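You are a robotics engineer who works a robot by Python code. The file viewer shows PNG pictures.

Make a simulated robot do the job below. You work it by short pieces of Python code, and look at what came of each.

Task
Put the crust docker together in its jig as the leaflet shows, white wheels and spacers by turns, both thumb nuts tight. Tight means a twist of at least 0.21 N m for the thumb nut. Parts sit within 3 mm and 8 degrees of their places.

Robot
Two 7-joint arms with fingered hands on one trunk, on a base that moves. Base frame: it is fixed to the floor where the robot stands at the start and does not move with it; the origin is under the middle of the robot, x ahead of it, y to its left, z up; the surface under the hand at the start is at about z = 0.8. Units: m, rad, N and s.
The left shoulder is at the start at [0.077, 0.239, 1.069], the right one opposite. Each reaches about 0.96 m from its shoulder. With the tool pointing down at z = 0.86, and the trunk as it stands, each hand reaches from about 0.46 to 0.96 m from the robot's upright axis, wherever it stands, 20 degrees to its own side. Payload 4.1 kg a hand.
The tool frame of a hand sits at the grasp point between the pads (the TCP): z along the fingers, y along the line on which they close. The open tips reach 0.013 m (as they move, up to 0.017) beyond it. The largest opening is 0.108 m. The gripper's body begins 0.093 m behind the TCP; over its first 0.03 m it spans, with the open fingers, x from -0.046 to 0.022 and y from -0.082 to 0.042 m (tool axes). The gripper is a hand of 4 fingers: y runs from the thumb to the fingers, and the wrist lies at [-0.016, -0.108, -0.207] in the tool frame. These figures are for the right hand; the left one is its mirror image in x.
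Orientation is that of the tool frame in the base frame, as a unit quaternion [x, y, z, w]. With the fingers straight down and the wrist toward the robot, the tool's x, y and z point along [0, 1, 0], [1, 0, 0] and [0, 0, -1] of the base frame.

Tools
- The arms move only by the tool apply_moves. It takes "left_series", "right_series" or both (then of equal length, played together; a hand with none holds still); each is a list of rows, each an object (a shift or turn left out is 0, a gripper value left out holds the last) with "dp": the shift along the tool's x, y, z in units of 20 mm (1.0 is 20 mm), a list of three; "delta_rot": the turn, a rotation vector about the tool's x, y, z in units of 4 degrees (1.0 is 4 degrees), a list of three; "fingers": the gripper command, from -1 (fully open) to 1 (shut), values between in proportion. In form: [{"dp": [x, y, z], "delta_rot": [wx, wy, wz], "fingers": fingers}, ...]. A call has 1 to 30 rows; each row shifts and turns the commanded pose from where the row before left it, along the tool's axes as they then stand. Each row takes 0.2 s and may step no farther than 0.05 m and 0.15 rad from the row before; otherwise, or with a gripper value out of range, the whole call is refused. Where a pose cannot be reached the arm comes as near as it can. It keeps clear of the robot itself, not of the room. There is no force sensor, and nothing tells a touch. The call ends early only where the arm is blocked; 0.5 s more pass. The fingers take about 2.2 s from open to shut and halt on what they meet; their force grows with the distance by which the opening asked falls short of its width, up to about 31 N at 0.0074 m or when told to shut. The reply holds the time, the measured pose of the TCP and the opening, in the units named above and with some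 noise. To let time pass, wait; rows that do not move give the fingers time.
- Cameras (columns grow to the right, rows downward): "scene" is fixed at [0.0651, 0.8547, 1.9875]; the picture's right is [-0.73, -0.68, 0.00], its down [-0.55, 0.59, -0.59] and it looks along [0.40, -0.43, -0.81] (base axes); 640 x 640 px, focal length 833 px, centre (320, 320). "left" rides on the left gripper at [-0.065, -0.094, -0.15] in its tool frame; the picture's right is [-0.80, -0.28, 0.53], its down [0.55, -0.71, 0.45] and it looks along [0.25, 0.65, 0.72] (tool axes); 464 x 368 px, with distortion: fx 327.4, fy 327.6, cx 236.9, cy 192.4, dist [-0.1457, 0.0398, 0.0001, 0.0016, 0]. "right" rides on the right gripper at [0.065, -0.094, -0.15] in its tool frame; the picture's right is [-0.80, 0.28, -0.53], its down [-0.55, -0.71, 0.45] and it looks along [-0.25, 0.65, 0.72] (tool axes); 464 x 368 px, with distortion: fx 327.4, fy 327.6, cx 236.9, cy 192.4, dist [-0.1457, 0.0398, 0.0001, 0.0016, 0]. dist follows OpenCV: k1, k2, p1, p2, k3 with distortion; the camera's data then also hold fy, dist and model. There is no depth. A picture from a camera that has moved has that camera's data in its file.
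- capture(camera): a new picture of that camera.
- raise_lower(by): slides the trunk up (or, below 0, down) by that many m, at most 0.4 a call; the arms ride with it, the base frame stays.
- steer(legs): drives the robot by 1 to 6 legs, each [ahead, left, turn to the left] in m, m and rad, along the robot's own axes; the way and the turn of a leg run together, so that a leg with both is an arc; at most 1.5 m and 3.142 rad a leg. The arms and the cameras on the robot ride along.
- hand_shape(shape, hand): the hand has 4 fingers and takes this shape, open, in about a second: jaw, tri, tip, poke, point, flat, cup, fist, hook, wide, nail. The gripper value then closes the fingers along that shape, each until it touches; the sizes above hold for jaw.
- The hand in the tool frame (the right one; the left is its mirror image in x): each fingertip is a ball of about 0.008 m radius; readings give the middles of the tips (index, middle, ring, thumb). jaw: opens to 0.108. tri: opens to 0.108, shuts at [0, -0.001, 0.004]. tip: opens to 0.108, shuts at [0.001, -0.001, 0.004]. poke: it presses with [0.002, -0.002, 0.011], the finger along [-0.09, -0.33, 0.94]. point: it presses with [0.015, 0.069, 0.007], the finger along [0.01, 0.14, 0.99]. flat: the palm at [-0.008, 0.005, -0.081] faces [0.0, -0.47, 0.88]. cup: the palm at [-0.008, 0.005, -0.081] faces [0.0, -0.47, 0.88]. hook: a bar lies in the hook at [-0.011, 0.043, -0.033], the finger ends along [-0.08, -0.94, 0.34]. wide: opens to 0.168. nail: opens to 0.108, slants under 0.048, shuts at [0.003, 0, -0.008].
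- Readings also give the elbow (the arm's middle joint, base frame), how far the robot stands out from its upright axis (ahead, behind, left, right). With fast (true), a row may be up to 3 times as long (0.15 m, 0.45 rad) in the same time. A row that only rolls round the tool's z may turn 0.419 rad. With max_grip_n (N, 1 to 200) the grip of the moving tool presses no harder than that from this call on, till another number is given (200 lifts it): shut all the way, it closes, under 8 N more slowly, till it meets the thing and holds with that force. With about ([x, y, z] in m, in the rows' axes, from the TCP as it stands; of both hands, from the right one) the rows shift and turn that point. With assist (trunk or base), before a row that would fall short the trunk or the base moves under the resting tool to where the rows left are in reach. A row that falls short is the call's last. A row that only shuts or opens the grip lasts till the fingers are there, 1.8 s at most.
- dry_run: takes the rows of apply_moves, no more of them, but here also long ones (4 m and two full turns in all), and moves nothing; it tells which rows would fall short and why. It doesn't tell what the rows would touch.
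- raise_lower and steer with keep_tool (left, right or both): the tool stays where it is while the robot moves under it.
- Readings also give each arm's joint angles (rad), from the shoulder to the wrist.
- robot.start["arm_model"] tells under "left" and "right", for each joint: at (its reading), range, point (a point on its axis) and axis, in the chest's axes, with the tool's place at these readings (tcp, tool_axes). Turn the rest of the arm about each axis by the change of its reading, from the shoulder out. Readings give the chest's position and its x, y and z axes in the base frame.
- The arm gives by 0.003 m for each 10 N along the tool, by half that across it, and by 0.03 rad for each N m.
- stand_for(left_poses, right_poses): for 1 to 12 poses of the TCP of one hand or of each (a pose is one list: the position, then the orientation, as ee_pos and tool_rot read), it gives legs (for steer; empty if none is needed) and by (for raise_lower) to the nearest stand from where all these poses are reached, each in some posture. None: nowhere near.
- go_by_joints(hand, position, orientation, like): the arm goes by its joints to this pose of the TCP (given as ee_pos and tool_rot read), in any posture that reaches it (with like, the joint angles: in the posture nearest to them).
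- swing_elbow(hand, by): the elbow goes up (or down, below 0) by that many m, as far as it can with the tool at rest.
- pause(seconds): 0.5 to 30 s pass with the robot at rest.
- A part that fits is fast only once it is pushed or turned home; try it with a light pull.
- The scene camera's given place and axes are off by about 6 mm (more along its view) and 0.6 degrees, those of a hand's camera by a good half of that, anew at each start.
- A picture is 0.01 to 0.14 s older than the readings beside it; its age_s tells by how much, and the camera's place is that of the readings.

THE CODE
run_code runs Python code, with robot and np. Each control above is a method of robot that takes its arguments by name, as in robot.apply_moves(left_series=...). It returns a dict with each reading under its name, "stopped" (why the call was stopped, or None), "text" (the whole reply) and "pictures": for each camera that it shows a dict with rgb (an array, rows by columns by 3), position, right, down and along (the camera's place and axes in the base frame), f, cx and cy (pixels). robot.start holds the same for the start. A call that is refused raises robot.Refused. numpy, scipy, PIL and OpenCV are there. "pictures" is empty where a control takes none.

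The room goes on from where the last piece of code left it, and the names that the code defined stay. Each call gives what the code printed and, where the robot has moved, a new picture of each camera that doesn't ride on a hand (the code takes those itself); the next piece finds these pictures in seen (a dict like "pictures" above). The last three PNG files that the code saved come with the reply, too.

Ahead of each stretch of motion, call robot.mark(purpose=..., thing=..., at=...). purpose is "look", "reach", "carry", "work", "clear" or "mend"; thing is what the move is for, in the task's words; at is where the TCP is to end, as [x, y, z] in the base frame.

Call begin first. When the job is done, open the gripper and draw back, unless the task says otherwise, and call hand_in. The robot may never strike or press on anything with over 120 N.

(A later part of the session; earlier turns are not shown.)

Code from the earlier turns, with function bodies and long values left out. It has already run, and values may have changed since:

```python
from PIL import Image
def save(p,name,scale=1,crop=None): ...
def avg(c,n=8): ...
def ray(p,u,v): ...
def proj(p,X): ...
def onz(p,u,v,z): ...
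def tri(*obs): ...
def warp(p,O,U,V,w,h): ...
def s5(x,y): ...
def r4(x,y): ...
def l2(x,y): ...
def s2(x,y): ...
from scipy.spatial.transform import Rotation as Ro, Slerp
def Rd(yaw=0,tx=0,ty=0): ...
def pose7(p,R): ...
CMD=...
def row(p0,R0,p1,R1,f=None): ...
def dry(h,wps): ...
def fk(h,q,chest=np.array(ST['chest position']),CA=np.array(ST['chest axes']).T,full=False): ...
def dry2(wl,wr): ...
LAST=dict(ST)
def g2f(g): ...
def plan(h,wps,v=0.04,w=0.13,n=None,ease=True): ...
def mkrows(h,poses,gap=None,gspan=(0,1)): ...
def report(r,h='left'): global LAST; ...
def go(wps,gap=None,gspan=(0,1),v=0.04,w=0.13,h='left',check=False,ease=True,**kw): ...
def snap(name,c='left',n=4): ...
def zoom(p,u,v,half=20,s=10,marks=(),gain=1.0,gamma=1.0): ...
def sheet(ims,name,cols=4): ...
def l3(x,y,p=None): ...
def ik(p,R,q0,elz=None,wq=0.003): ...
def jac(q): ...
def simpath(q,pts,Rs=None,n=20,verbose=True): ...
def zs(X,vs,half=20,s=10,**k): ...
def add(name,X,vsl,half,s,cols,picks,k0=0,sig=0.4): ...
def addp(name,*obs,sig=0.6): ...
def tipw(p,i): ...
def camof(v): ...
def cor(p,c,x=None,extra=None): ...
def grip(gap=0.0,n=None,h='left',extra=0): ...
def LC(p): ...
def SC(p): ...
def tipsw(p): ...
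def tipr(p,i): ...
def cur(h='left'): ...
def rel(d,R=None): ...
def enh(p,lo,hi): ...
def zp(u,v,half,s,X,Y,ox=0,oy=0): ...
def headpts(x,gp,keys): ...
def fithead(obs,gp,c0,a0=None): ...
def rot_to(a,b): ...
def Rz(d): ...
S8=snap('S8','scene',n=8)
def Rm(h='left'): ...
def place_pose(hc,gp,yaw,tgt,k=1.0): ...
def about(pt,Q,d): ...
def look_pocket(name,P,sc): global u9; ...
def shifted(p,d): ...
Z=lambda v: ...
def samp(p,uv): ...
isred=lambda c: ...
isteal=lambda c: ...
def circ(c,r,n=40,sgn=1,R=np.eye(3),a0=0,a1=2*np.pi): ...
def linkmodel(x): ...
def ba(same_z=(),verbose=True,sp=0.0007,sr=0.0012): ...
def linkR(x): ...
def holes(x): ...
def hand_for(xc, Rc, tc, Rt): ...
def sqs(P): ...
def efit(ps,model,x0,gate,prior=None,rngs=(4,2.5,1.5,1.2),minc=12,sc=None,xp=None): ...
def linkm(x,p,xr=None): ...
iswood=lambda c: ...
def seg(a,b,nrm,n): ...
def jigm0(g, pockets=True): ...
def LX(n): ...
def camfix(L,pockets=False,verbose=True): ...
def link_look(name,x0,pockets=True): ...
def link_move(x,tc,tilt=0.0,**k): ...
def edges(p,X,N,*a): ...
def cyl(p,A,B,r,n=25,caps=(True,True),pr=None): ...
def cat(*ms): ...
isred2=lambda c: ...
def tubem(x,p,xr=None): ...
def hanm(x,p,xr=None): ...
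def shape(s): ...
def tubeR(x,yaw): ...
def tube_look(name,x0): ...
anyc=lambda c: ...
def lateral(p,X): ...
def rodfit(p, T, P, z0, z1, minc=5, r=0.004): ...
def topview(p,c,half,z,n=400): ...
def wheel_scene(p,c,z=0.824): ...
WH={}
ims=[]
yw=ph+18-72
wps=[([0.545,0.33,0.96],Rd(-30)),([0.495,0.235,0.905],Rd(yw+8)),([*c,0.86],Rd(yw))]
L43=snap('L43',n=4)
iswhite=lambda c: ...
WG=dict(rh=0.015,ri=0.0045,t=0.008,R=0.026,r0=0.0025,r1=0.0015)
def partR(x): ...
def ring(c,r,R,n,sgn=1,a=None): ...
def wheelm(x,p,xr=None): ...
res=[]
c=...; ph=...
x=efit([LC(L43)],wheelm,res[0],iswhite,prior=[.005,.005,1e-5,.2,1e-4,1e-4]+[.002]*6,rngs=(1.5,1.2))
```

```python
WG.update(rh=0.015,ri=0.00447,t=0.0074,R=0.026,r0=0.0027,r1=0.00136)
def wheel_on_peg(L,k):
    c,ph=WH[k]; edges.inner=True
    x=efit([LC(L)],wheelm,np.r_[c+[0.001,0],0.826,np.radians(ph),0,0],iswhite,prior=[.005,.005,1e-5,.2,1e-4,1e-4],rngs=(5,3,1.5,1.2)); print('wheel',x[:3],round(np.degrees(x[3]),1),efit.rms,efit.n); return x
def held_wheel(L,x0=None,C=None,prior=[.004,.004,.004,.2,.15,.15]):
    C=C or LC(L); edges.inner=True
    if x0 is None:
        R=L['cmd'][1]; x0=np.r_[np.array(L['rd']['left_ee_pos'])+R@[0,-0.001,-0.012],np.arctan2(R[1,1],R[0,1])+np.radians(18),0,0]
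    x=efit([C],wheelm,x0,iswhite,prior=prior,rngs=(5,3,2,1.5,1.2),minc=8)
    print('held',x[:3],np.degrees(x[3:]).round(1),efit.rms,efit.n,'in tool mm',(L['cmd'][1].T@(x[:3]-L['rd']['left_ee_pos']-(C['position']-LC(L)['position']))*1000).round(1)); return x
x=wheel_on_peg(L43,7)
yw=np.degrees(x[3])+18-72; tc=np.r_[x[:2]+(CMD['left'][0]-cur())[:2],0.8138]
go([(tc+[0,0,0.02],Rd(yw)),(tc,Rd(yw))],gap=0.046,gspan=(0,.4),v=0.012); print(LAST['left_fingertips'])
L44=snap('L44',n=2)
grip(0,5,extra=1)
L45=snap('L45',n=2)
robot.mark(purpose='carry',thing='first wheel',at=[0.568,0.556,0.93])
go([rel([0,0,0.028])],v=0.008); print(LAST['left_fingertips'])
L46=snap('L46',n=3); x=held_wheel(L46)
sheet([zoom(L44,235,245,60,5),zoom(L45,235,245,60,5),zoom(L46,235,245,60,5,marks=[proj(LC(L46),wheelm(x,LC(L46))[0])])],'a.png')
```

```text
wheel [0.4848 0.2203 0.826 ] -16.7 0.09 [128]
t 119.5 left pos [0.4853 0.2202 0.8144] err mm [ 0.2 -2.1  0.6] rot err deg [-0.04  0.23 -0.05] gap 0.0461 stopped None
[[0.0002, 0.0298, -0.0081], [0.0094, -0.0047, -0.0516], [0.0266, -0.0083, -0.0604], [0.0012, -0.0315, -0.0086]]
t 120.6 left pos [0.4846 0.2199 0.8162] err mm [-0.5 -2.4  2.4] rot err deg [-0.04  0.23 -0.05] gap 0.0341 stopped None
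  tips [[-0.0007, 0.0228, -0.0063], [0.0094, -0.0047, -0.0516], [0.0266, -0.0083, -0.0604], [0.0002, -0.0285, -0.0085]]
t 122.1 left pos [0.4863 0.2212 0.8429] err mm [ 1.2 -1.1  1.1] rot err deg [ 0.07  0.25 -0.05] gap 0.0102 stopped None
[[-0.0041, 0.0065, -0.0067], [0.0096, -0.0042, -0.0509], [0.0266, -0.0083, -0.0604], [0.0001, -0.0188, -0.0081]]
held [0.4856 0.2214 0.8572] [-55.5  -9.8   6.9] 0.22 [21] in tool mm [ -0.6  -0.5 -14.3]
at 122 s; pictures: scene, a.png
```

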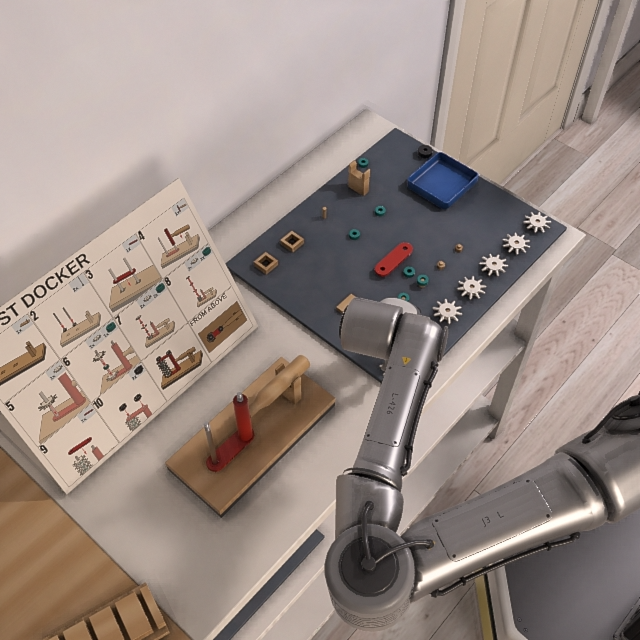

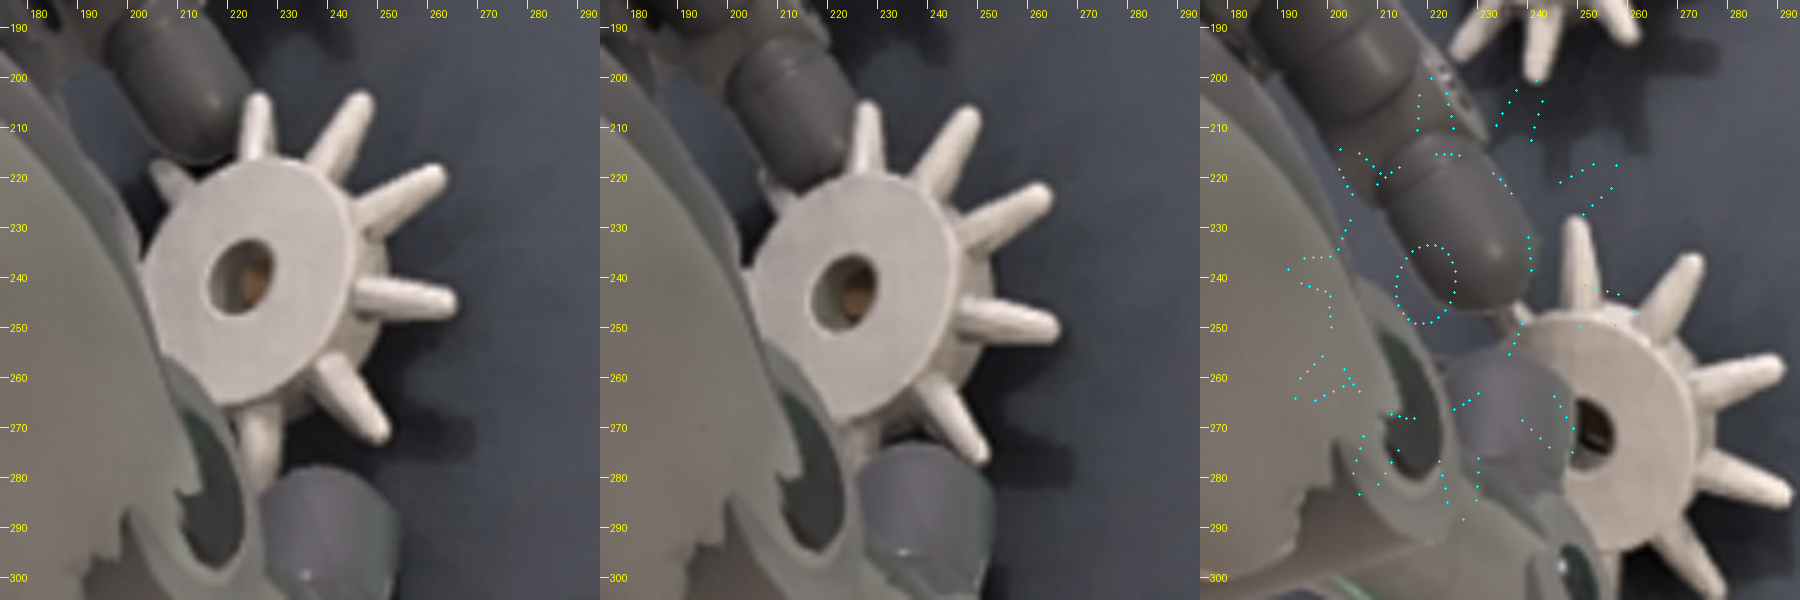

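```python
robot.mark(purpose='mend',thing='first wheel',at=[0.485,0.22,0.825])
L47=snap('L47',n=4); save(L47,'l.png',3); C=LC(L47); edges.inner=True
best=None
for z in(0.822,0.828):
  for tx,ty in((0,0),(0.3,0),(-0.3,0),(0,.3),(0,-.3)):
    x0=np.r_[onz(C,251.5,271.5,z),np.radians(-17),tx,ty]
    x=efit([C],wheelm,x0,iswhite,prior=[.006,.006,.006,.3,.4,.4],rngs=(6,4,2.5,1.5,1.2),minc=8); print(x[:3],np.degrees(x[3:]).round(1),efit.rms,efit.n)
    if best is None or efit.n[0]/(efit.rms+.1)>best[0]: best=(efit.n[0]/(efit.rms+.1),x)
x=best[1]
sheet([zoom(L47,255,265,50,9,marks=[proj(C,wheelm(x,C)[0])]),zoom(L45,230,245,50,9,gamma=.7,marks=list(proj(LC(L45),tipsw(L45))))],'a.png')
```

```text
[0.4817 0.2318 0.8296] [-30.2 -30.9  -3. ] 0.2 [95]
[0.4832 0.2309 0.8267] [-28.9 -29.1  -4.4] 0.21 [94]
[0.4817 0.2318 0.8297] [-30.2 -30.9  -2.9] 0.21 [95]
[0.4857 0.2288 0.821 ] [-28.7 -23.5   7.7] 0.36 [87]
[0.4816 0.2318 0.8298] [-30.3 -31.   -2.9] 0.2 [92]
[0.4817 0.2318 0.8297] [-30.2 -30.8  -2.8] 0.18 [93]
[0.4828 0.2312 0.8275] [-29.  -29.3  -3.9] 0.2 [95]
[0.4817 0.2318 0.8295] [-30.2 -31.   -2.9] 0.18 [94]
[0.4832 0.2309 0.8265] [-29.7 -30.1   0.1] 0.33 [96]
[0.4789 0.2315 0.8305] [-17.3  -8.8 -42.6] 0.35 [80]
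at 122 s; pictures: l.png, a.png
```

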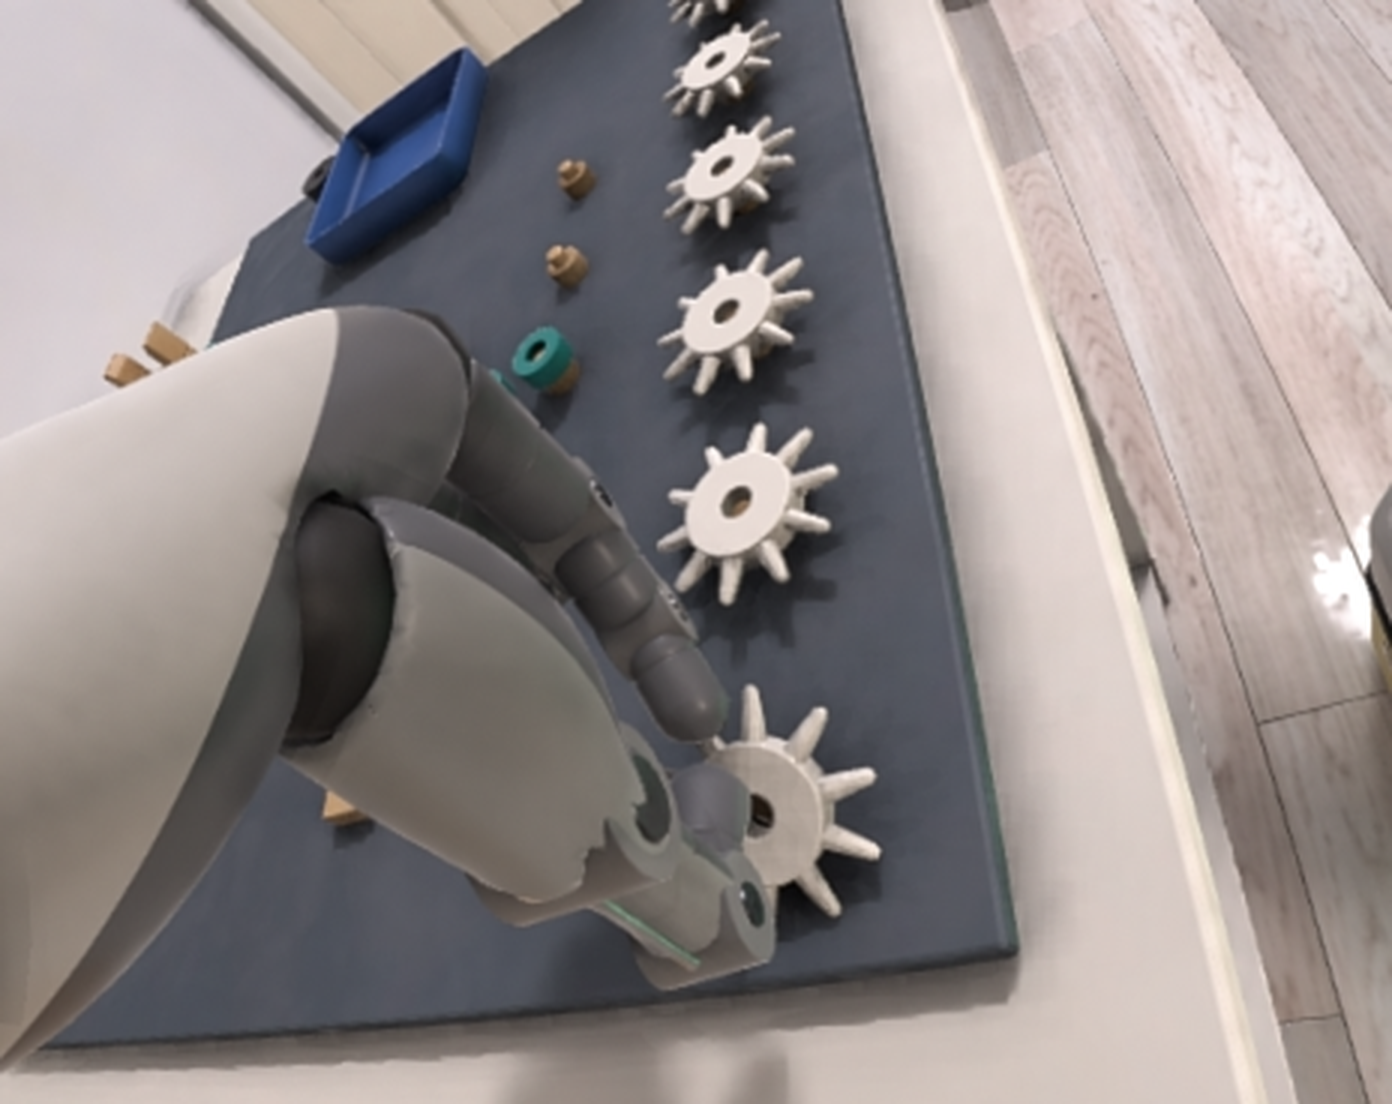

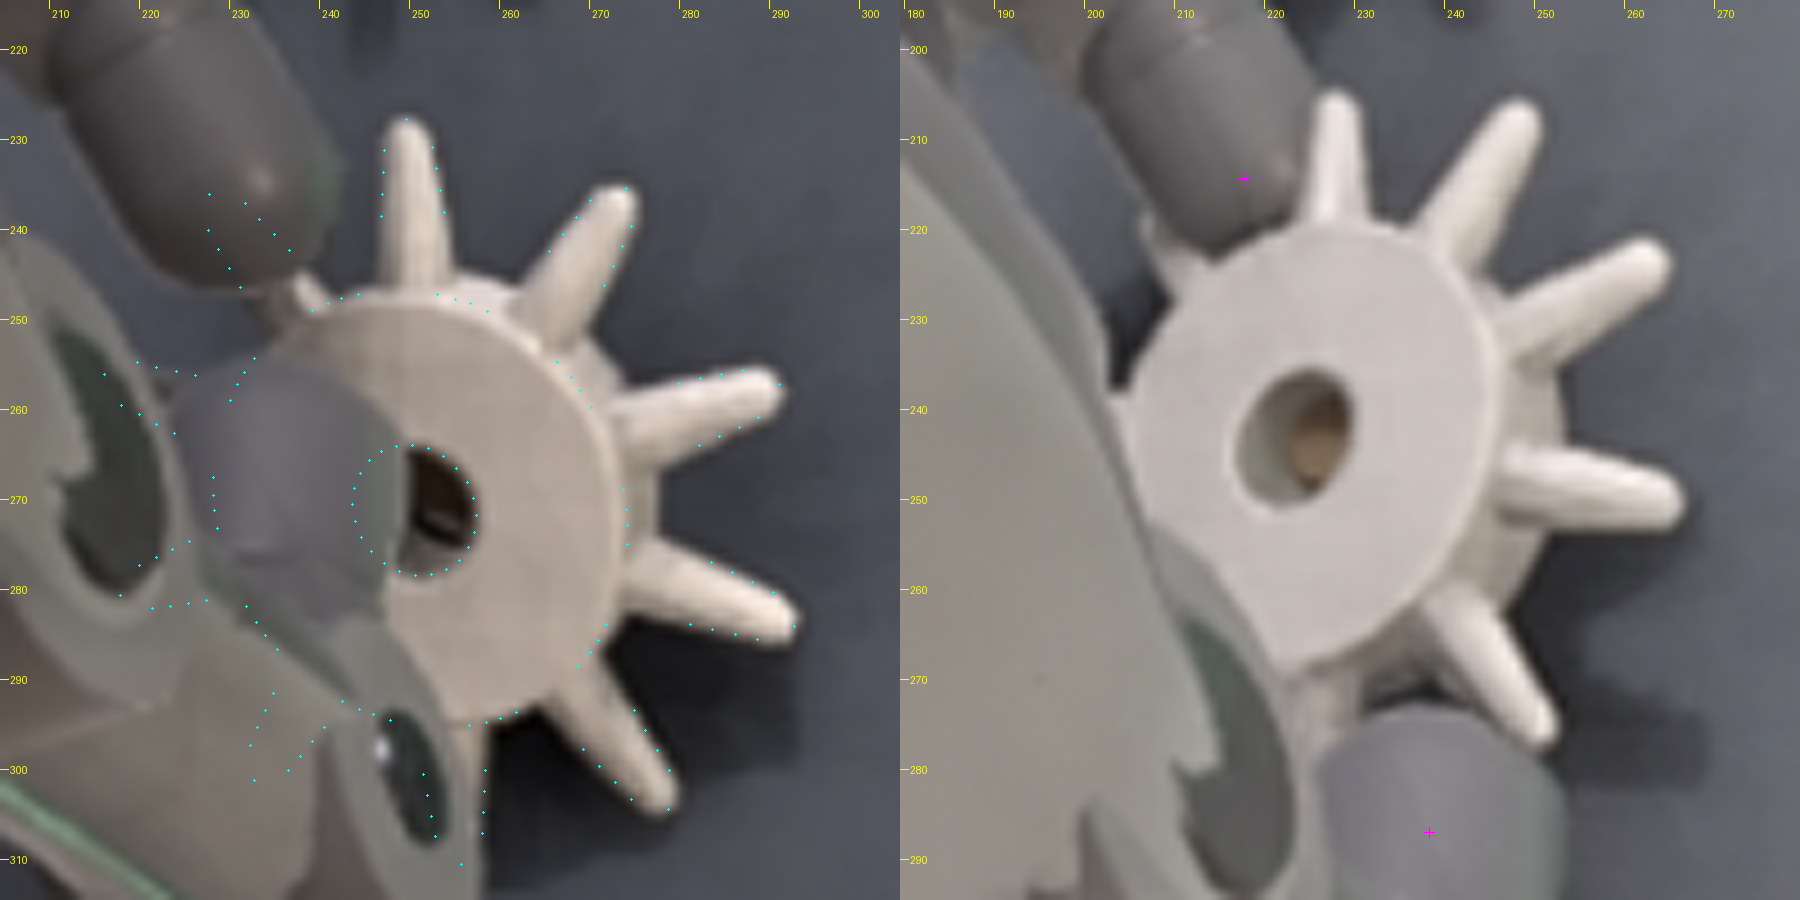

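```python
def wheel_grasp(x,ang,below=0.0015,tx=-2.0):
    R=partR(x); n=R[:,2]; a=np.radians(ang); y=R@[np.cos(a),np.sin(a),0]; Rt=np.stack([np.cross(y,-n),y,-n],1)
    m=x[:3]-n*WG['t']/2
    return m+n*(0.003-below),Rt@Ro.from_euler('x',tx,degrees=True).as_matrix()
XW=best[1]; pg,Rg=wheel_grasp(XW,18); print(pg,Rg.round(2))
qn=np.array(LAST['left_joint angles'])
for up in(0,0.06,0.12,0.18):
    for nm,p,R in(('tilt',pg,Rg),('w6',[0.486,0.148,0.824],Rd(-13)),('w6b',[0.486,0.148,0.824],Rd(-49)),('jig',[0.568,0.556,0.97],Rd()),('sp5',[0.8416,-0.102,0.824],Rd(-25))):
        q,e,el=ik(np.array(p)-[0,0,up],R,np.array([0.9,1.3,-0.9,2.3,0.9,-1.4,1.2]) if nm!='sp5' else np.array([1.5,0.2,-1.2,0.9,0.9,-1.2,1.2])); print(up,nm,q.round(2),round(e,4),(el+[0,0,up]).round(2))
print(dry('left',[(pg-Rg[:,2]*0.04,Rg),(pg,Rg)])['text'])
```

```text
[0.4818 0.2306 0.8277] [[ 0.22  0.97  0.08]
 [ 0.84 -0.15 -0.52]
 [-0.49  0.19 -0.85]]
0 tilt [ 0.07  1.29 -0.43  2.5   0.66 -0.71  1.21] 0.0 [0.12 0.6  0.95]
0 w6 [ 0.48  0.49 -0.54  2.51  0.42 -2.01  0.8 ] 0.0031 [0.28 0.39 0.78]
0 w6b [ 0.84  1.19 -0.99  2.5   0.94 -1.07  0.68] 0.0 [0.29 0.55 1.01]
0 jig [ 0.25  1.53  0.05  1.92  1.37 -1.27  0.44] 0.0 [0.14 0.62 1.07]
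0 sp5 [ 1.47  0.11 -1.2   0.7   1.1  -0.93  0.52] 0.0 [0.46 0.14 1.03]
0.06 tilt [ 0.02  1.19 -0.52  2.41  0.54 -0.65  1.16] 0.0 [0.1  0.59 0.97]
0.06 w6 [ 0.73  0.98 -1.14  2.5   0.41 -1.5   1.34] 0.0 [0.3  0.52 0.98]
0.06 w6b [ 0.75  1.15 -1.09  2.44  0.76 -1.    0.66] 0.0 [0.28 0.55 1.03]
0.06 jig [ 0.78  1.85 -0.95  1.98  1.43 -0.72  0.57] 0.0 [0.12 0.61 1.24]
0.06 sp5 [ 1.43  0.03 -1.25  0.55  1.13 -0.82  0.47] 0.0 [0.45 0.12 1.07]
0.12 tilt [-0.02  1.1  -0.59  2.3   0.46 -0.57  1.08] 0.0 [0.09 0.57 1.  ]
0.12 w6 [ 0.62  0.94 -1.2   2.39  0.26 -1.4   1.31] 0.0 [0.28 0.51 1.01]
0.12 w6b [ 0.67  1.09 -1.17  2.34  0.62 -0.92  0.65] 0.0 [0.27 0.54 1.06]
0.12 jig [ 0.68  1.79 -0.99  1.98  1.26 -0.62  0.67] 0.0 [0.13 0.61 1.27]
0.12 sp5 [ 1.44 -0.06 -1.7   0.37  1.56 -0.59  0.43] 0.0018 [0.44 0.09 1.11]
0.18 tilt [-0.04  1.   -0.63  2.17  0.42 -0.49  1.  ] 0.0 [0.08 0.55 1.03]
0.18 w6 [ 0.53  0.89 -1.24  2.26  0.14 -1.29  1.3 ] 0.0 [0.26 0.5  1.04]
0.18 w6b [ 0.6   1.03 -1.23  2.22  0.51 -0.83  0.63] 0.0 [0.26 0.53 1.09]
0.18 jig [ 0.58  1.71 -1.01  1.94  1.08 -0.54  0.77] 0.0 [0.14 0.61 1.3 ]
0.18 sp5 [ 1.36 -0.09 -1.95  0.37  1.56 -0.39  0.61] 0.0075 [0.42 0.09 1.14]
every row is in reach
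left fingertips at the last pose, as now bent (base frame): [[0.485, 0.229, 0.837], [0.476, 0.264, 0.866], [0.475, 0.285, 0.864], [0.464, 0.236, 0.833]]
at 122 s; pictures: scene
```

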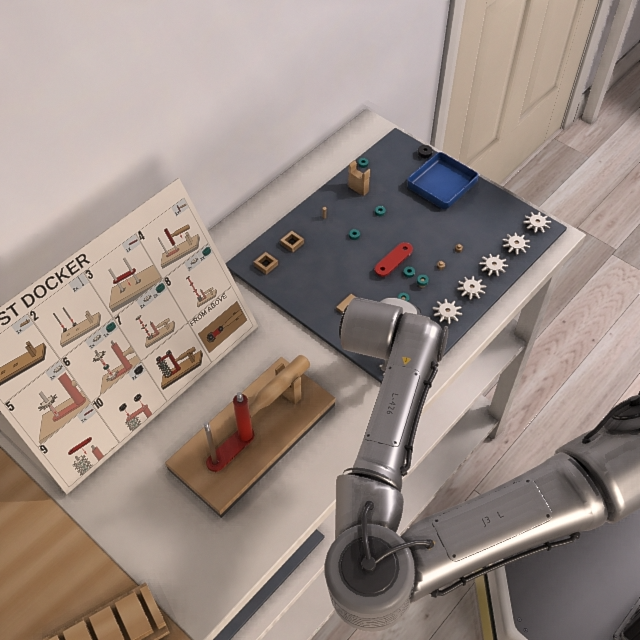

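```python
r=robot.raise_lower(by=0.06)
for h in CMD: CMD[h][0]=CMD[h][0]+[0,0,0.06]
report(r); print(r['chest position'])
shape('tip')
go([(pg-Rg[:,2]*0.035,Rg)],gap=0.052,check=True,max_grip_n=30,w=0.11); print(LAST['left_joint angles'],LAST['left_elbow'],LAST['left_fingertips'])
L48=snap('L48',n=4); S48=snap('S48','scene',n=4); C=LC(L48); edges.inner=True
x=efit([C],wheelm,XW,iswhite,prior=[.006,.006,.006,.3,.4,.4],rngs=(6,4,2.5,1.5,1.2),minc=8); print(x[:3],np.degrees(x[3:]).round(1),efit.rms,efit.n)
sheet([zoom(L48,255,265,50,9,marks=[proj(C,wheelm(x,C)[0])]),zoom(S48,390,360,30,15,marks=[proj(SC(S48),wheelm(x,SC(S48))[0])])],'a.png')
```

```text
t 123.6 left pos [0.4846 0.2217 0.9013] err mm [-0.5 -0.6 -0.5] rot err deg [ 0.07  0.25 -0.05] gap 0.0002 stopped None
[0.004, -0.001, 1.1255]
t 124.5 left pos [0.4844 0.2218 0.9017] err mm [-0.7 -0.5 -0.1] rot err deg [ 0.07  0.25 -0.05] gap 0.1037 stopped None
t 127.4 left pos [0.4794 0.2481 0.8571] err mm [ 0.4 -0.7 -0.3] rot err deg [-0.06  0.28  0.41] gap 0.0553 stopped None
[-0.037, 1.216, -0.346, 2.464, 0.712, -0.702, 1.07] [0.0904, 0.5947, 0.9817] [[-0.0004, 0.0338, 0.0046], [0.0093, -0.0042, -0.0514], [0.0278, -0.008, -0.0595], [0.0032, -0.0362, 0.0033]]
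[0.4814 0.2326 0.8284] [-29.9 -31.   -3.6] 0.13 [139]
at 127 s; pictures: scene, a.png
```

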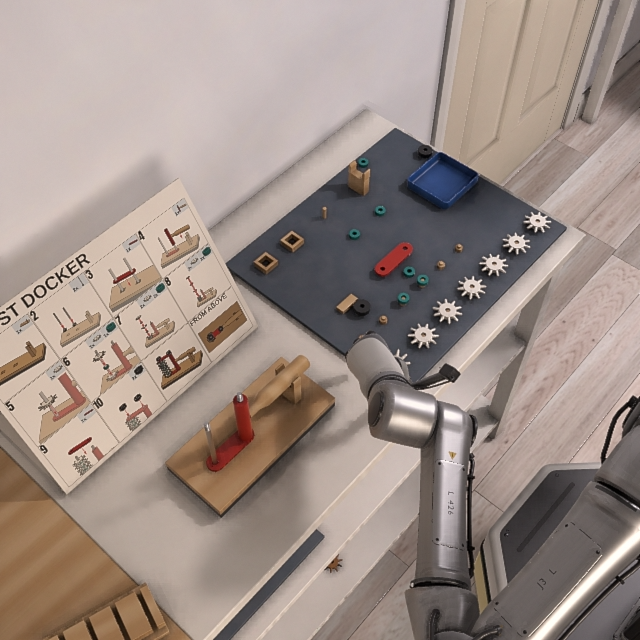

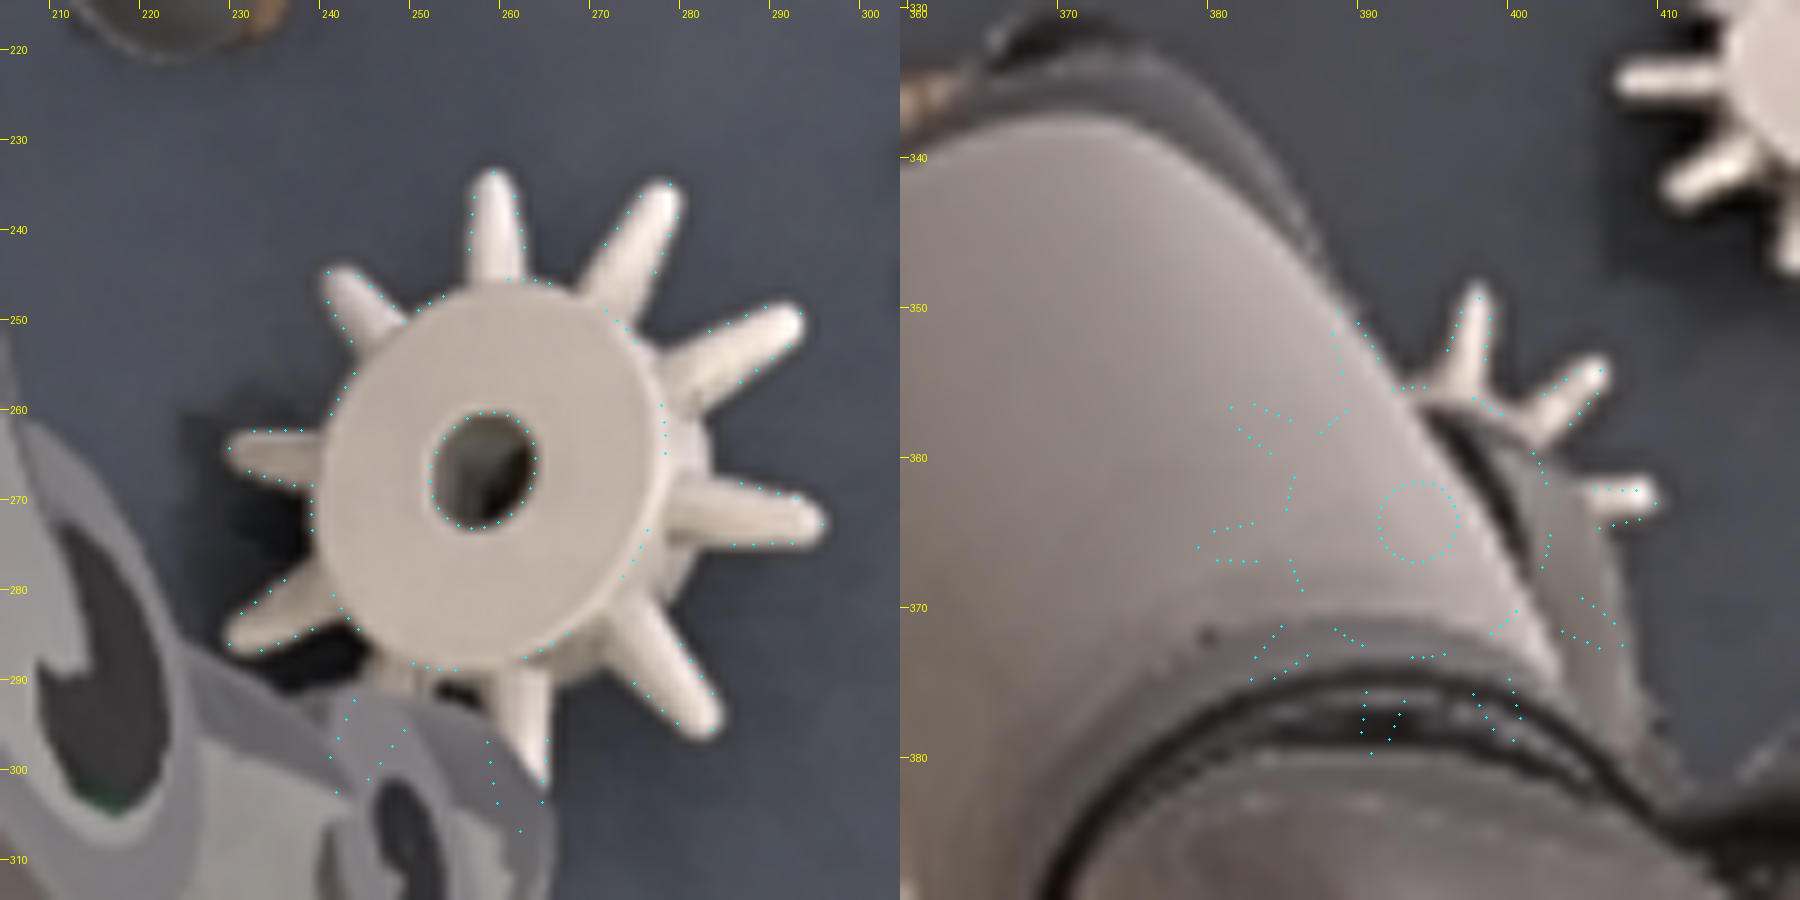

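```python
XW=x; pg,Rg=wheel_grasp(XW,18,below=0.0015,tx=-1.5); pg=pg+Rg@[-0.001,0.001,0]+(CMD['left'][0]-cur()); print(pg)
go([(pg-Rg[:,2]*0.015,Rg),(pg,Rg)],gap=0.05,v=0.012); print(LAST['left_fingertips'])
L49=snap('L49',n=2)
grip(0,10,extra=2)
L50=snap('L50',n=3)
x=held_wheel(L50,XW,prior=[.004,.004,.004,.2,.3,.3])
sheet([zoom(L49,240,250,56,8),zoom(L50,240,250,56,8,marks=[proj(LC(L50),wheelm(x,LC(L50))[0])])],'a.png')
```

```text
[0.4818 0.2312 0.8275]
t 128.6 left pos [0.4814 0.2311 0.8303] err mm [-0.4 -0.1  2.8] rot err deg [0.05 0.04 0.06] gap 0.0502 stopped None
[[-0.0004, 0.032, 0.0035], [0.0093, -0.0042, -0.0514], [0.0278, -0.008, -0.0595], [0.003, -0.0323, 0.0032]]
t 129.9 left pos [0.4814 0.2305 0.8314] err mm [-0.4 -0.7  3.9] rot err deg [0.05 0.24 0.17] gap 0.0259 stopped None
  tips [[0.0009, 0.0214, 0.0056], [0.0093, -0.0042, -0.0514], [0.0278, -0.008, -0.0595], [0.0024, -0.0273, 0.0025]]
held [0.4813 0.2304 0.8287] [-30.4 -29.5 -10.4] 0.15 [108] in tool mm [ 1.3 -0.6  2.3]
at 130 s; pictures: scene, a.png
```

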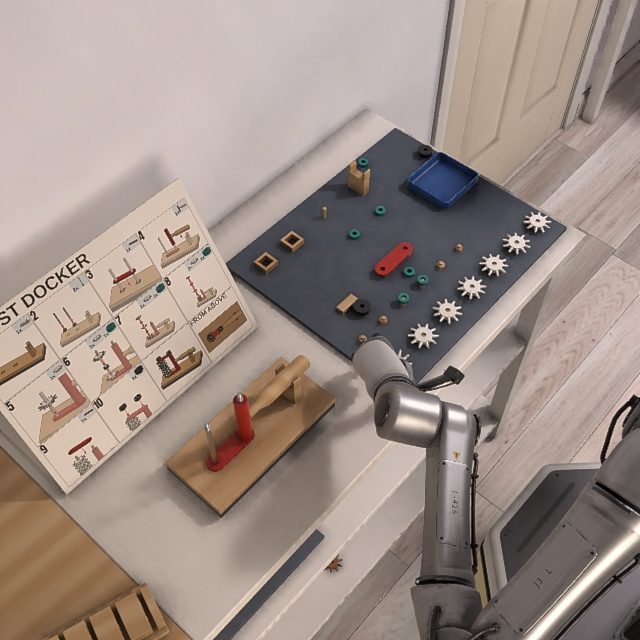

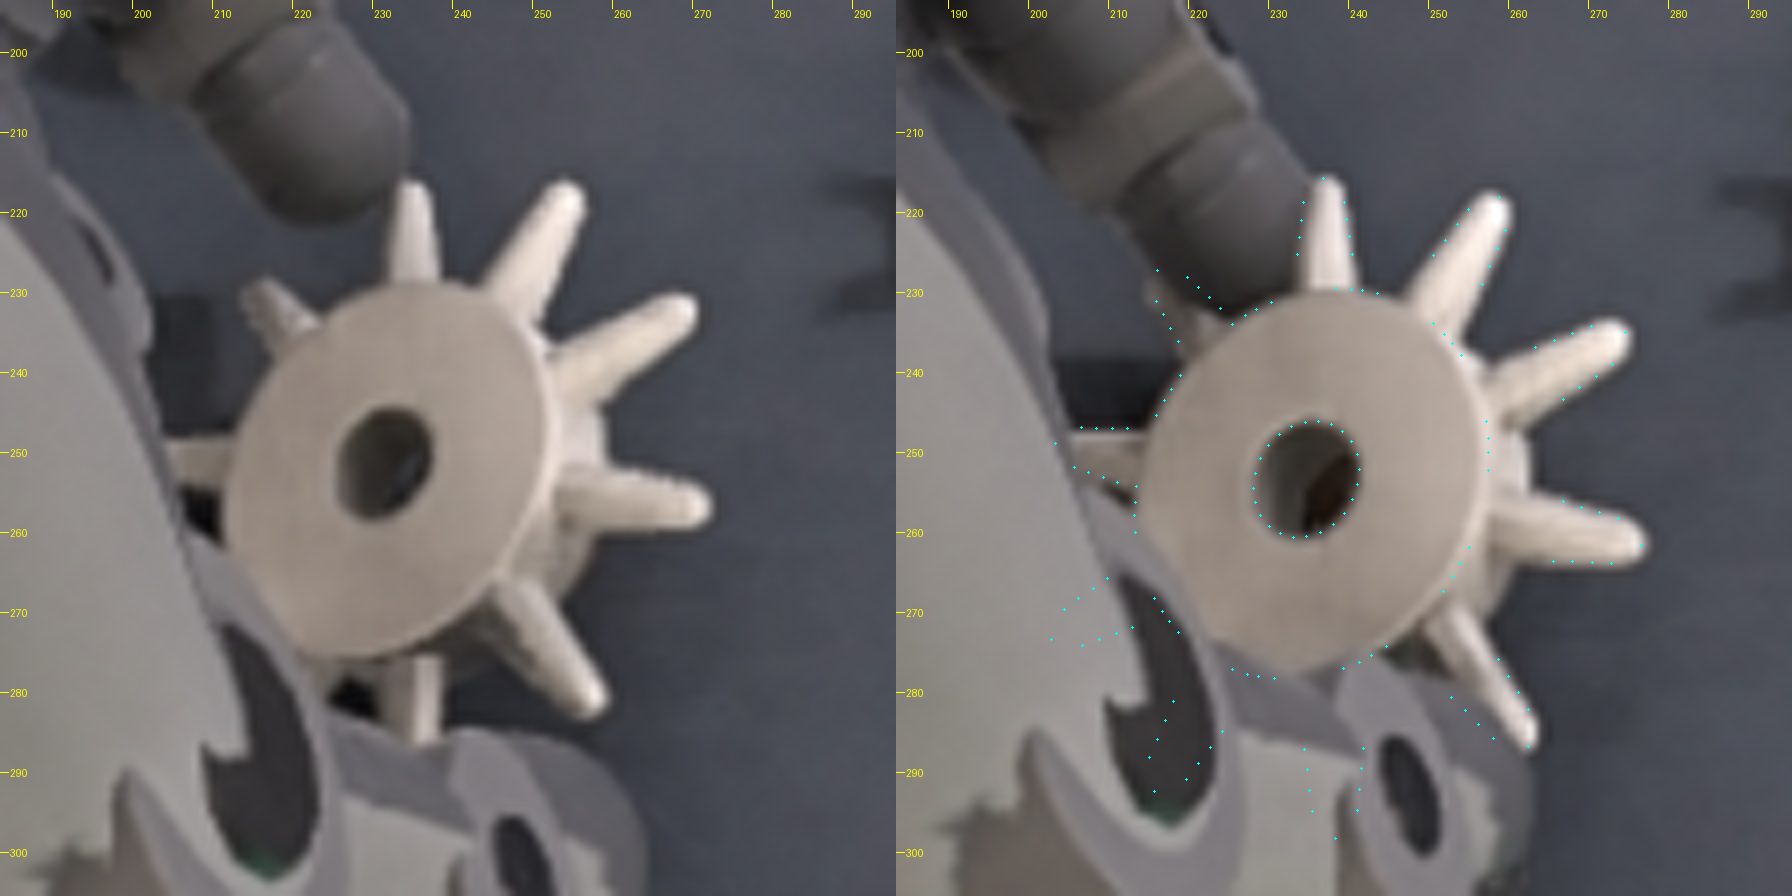

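```python
go([rel([0,0.002,0.011])],v=0.004); print(LAST['left_fingertips'])
L51=snap('L51',n=3)
x=held_wheel(L51,x+[0,0.002,0.007,0,0,0],prior=[.004,.004,.004,.2,.3,.3])
sheet([zoom(L50,240,250,56,8),zoom(L51,240,250,56,8,marks=[proj(LC(L51),wheelm(x,LC(L51))[0])])],'a.png')
```

```text
t 131.2 left pos [0.4809 0.2328 0.84  ] err mm [-0.9 -0.4  1.5] rot err deg [0.14 0.11 0.05] gap 0.0117 stopped None
[[-0.0028, 0.0057, 0.0036], [0.009, -0.0042, -0.0575], [0.0264, -0.0071, -0.0662], [0.0022, -0.0237, 0.0035]]
held [0.4818 0.2313 0.8324] [-25.1 -29.8  -8.2] 0.28 [48] in tool mm [ 2.7 -0.3  7.3]
at 131 s; pictures: scene, a.png
```

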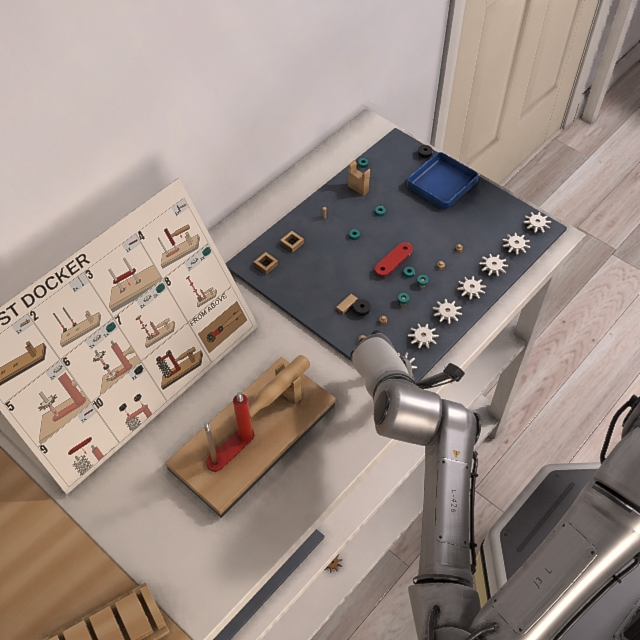

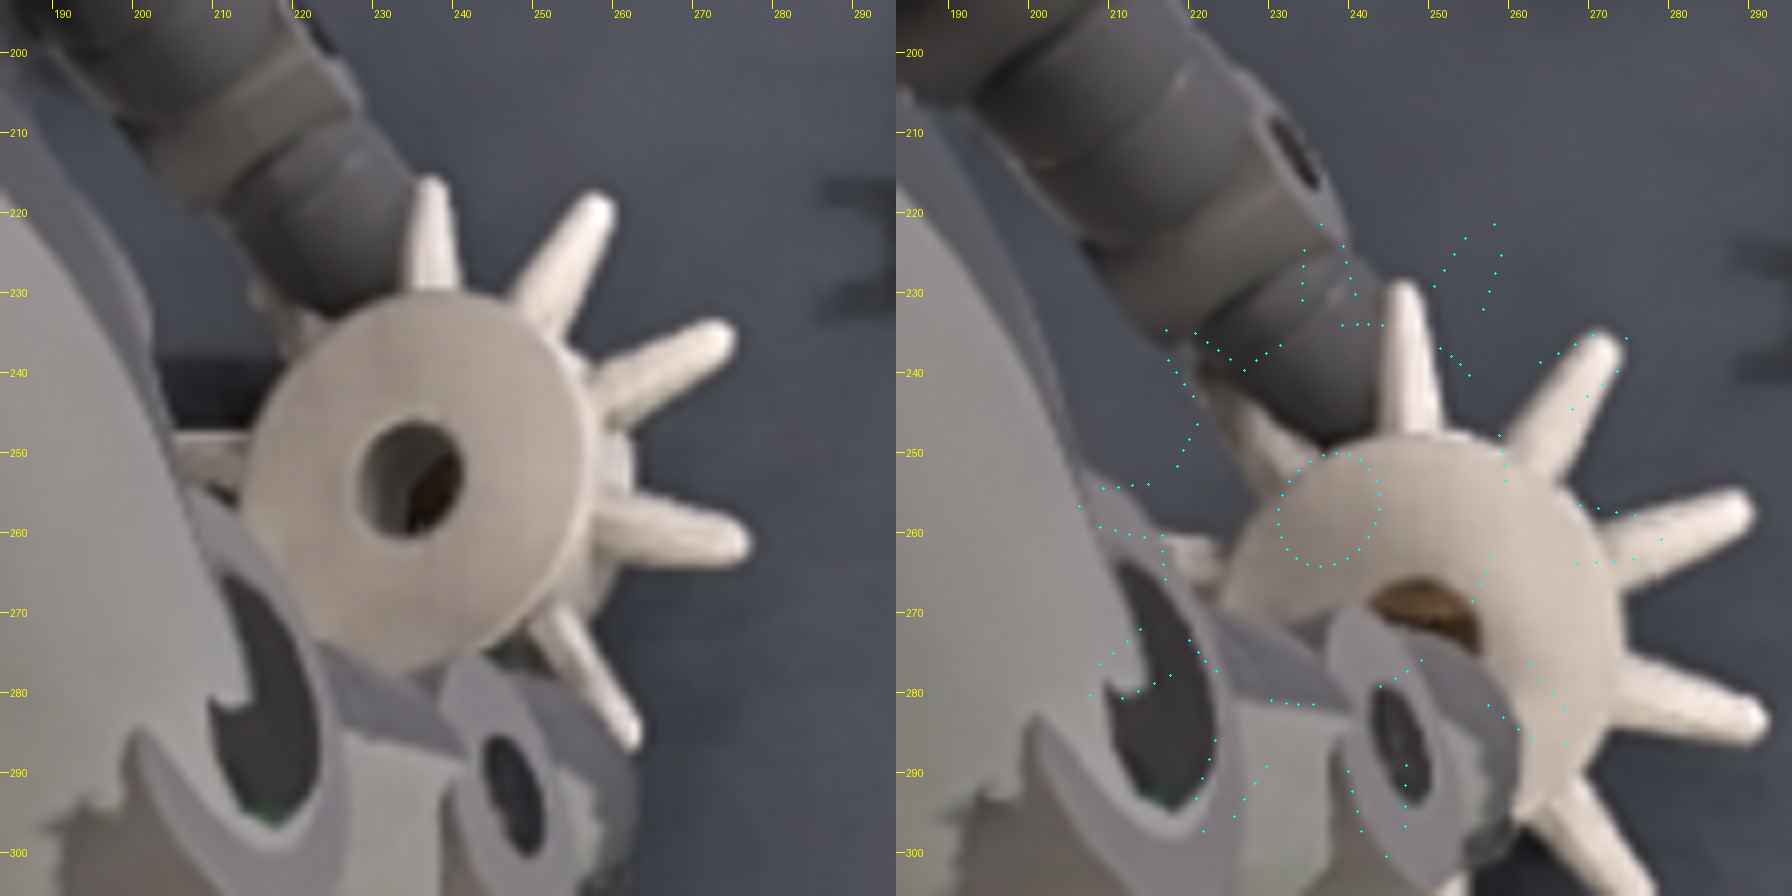

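```python
def wheel_search(ps,uv,zs,tilts,phs=(0,12,24),mask=None):
    out=[]; edges.inner=True
    for z in zs:
        for tx,ty in tilts:
            for ph in phs:
                x0=np.r_[onz(ps[0],*uv,z),np.radians(ph),np.radians(tx),np.radians(ty)]
                try: x=efit(ps,wheelm,x0,iswhite,prior=[.006,.006,.006,.3,.4,.4],rngs=(6,4,2.5,1.5,1.2),minc=8)
                except Exception as ex: continue
                out.append((sum(efit.n)/(efit.rms+.12),x,efit.rms,efit.n))
    out.sort(key=lambda a:-a[0])
    for o in out[:4]: print(o[1][:3],np.degrees(o[1][3:]).round(1),o[2:])
    return out[0][1]
S51=snap('S51','scene',n=3)
x=wheel_search([LC(L51)],(249,273),[0.832],[(-30,-25),(-30,-40),(-15,-35),(-20,-50)])
sheet([zoom(L51,250,260,56,8,marks=[proj(LC(L51),wheelm(x,LC(L51))[0])]+list(proj(LC(L51),tipsw(L51)))),zoom(S51,400,360,28,16,marks=[proj(SC(S51),wheelm(x,SC(S51))[0])])],'a.png')
R=partR(x); m=x[:3]-R[:,2]*WG['t']/2
print('tips in wheel frame',[(R.T@(t-m)*1000).round(1) for t in tipsw(L51)])
a=np.radians(np.arange(10)*36); print('spike tips',m+0.0246*np.stack([np.cos(a),np.sin(a),0*a],1)@R.T)
```

```text
[0.4673 0.2306 0.8325] [ 10.4 -18.3 -39.2] (0.13, [98])
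[0.4673 0.2306 0.8325] [ 10.5 -18.2 -39.3] (0.13, [98])
[0.4673 0.2306 0.8325] [ 10.5 -18.  -39.3] (0.14, [99])
[0.4674 0.2306 0.8324] [ 10.4 -18.3 -39. ] (0.14, [98])
tips in wheel frame [array([17.8, -6.1, -3.8]), array([44.9, 16.2, 48.6]), array([49.5, 34.8, 52.9]), array([-5.7,  6. , 10.1])]
spike tips [[0.4889 0.2363 0.8435]
 [0.4846 0.2482 0.8351]
 [0.4747 0.2531 0.8247]
 [0.4628 0.2489 0.8162]
 [0.4535 0.2373 0.8129]
 [0.4504 0.2228 0.816 ]
 [0.4546 0.2108 0.8244]
 [0.4646 0.206  0.8348]
 [0.4765 0.2102 0.8433]
 [0.4858 0.2217 0.8466]]
at 131 s; pictures: a.png
```

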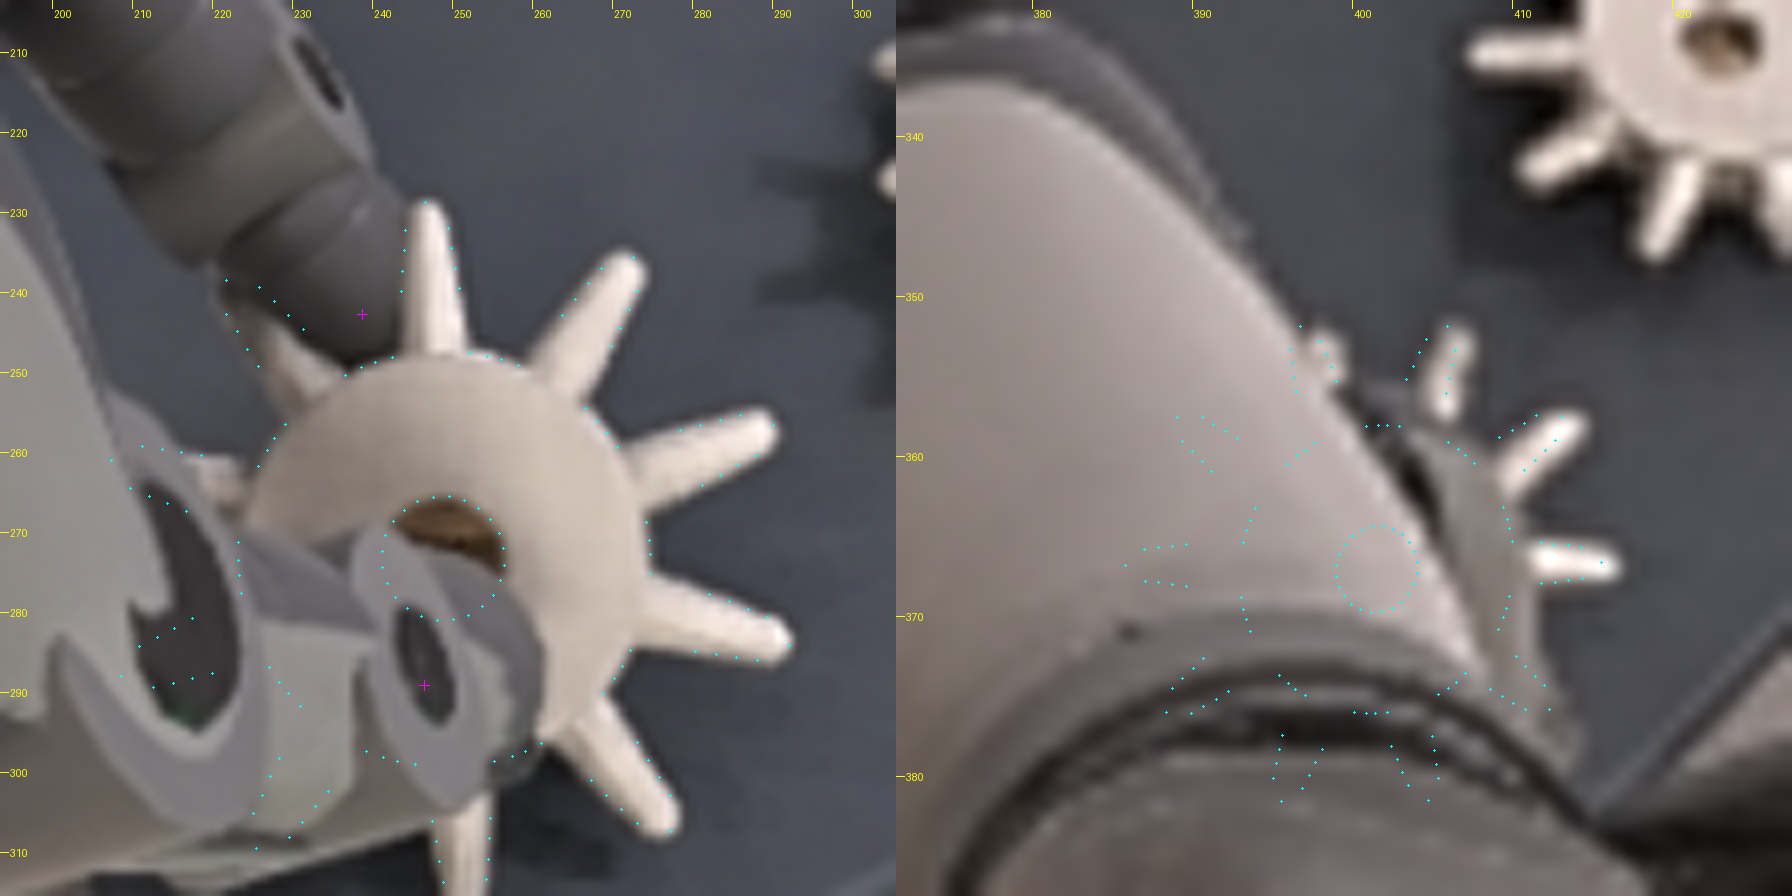

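```python
XW=x
go([rel([0.009,-0.005,0.001])],v=0.004); print(LAST['left_fingertips'])
L52=snap('L52',n=3)
def wheel_info(L,x):
    R=partR(x); m=x[:3]-R[:,2]*WG['t']/2; a=np.radians(np.arange(10)*36); tp=m+0.0246*np.stack([np.cos(a),np.sin(a),0*a],1)@R.T
    print('mid',m,'normal',R[:,2].round(2),'tips in wheel frame',[(R.T@(t-m)*1000).round(1) for t in np.array(tipsw(L))[[0,3]]]); print('low spikes',tp[np.argsort(tp[:,2])[:3]].round(4).tolist())
x=wheel_search([LC(L52)],(249,273),[0.833],[(-18,-39),(-15,-55),(-5,-60)],phs=(0,10,22)); wheel_info(L52,x)
sheet([zoom(L52,250,260,56,8,marks=[proj(LC(L52),wheelm(x,LC(L52))[0])])],'a.png')
```

```text
t 132.4 left pos [0.4907 0.2276 0.8422] err mm [-0.1 -0.6  2.7] rot err deg [ 0.08  0.35 -0.02] gap 0.0117 stopped None
[[-0.002, 0.0062, 0.0041], [0.0095, -0.0026, -0.0586], [0.0267, -0.0054, -0.0675], [0.0007, -0.0211, 0.003]]
[0.4723 0.2247 0.8369] [ 20.3  -5.5 -32.9] (0.31, [84])
[0.4724 0.2247 0.8369] [ 20.4  -5.  -32.4] (0.3, [82])
[0.4723 0.2247 0.837 ] [ 20.4  -5.2 -32.8] (0.31, [83])
[0.4646 0.229  0.8498] [  7.3 -34.9 -49.1] (0.26, [59])
mid [0.4743 0.2244 0.8338] normal [-0.54  0.09  0.83] tips in wheel frame [array([20.5, -9.2, -6.4]), array([-0.2,  5.5,  3.9])]
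low spikes [[0.4546, 0.2304, 0.8204], [0.4547, 0.2153, 0.8221], [0.462, 0.2432, 0.8238]]
at 132 s; pictures: scene, a.png
```

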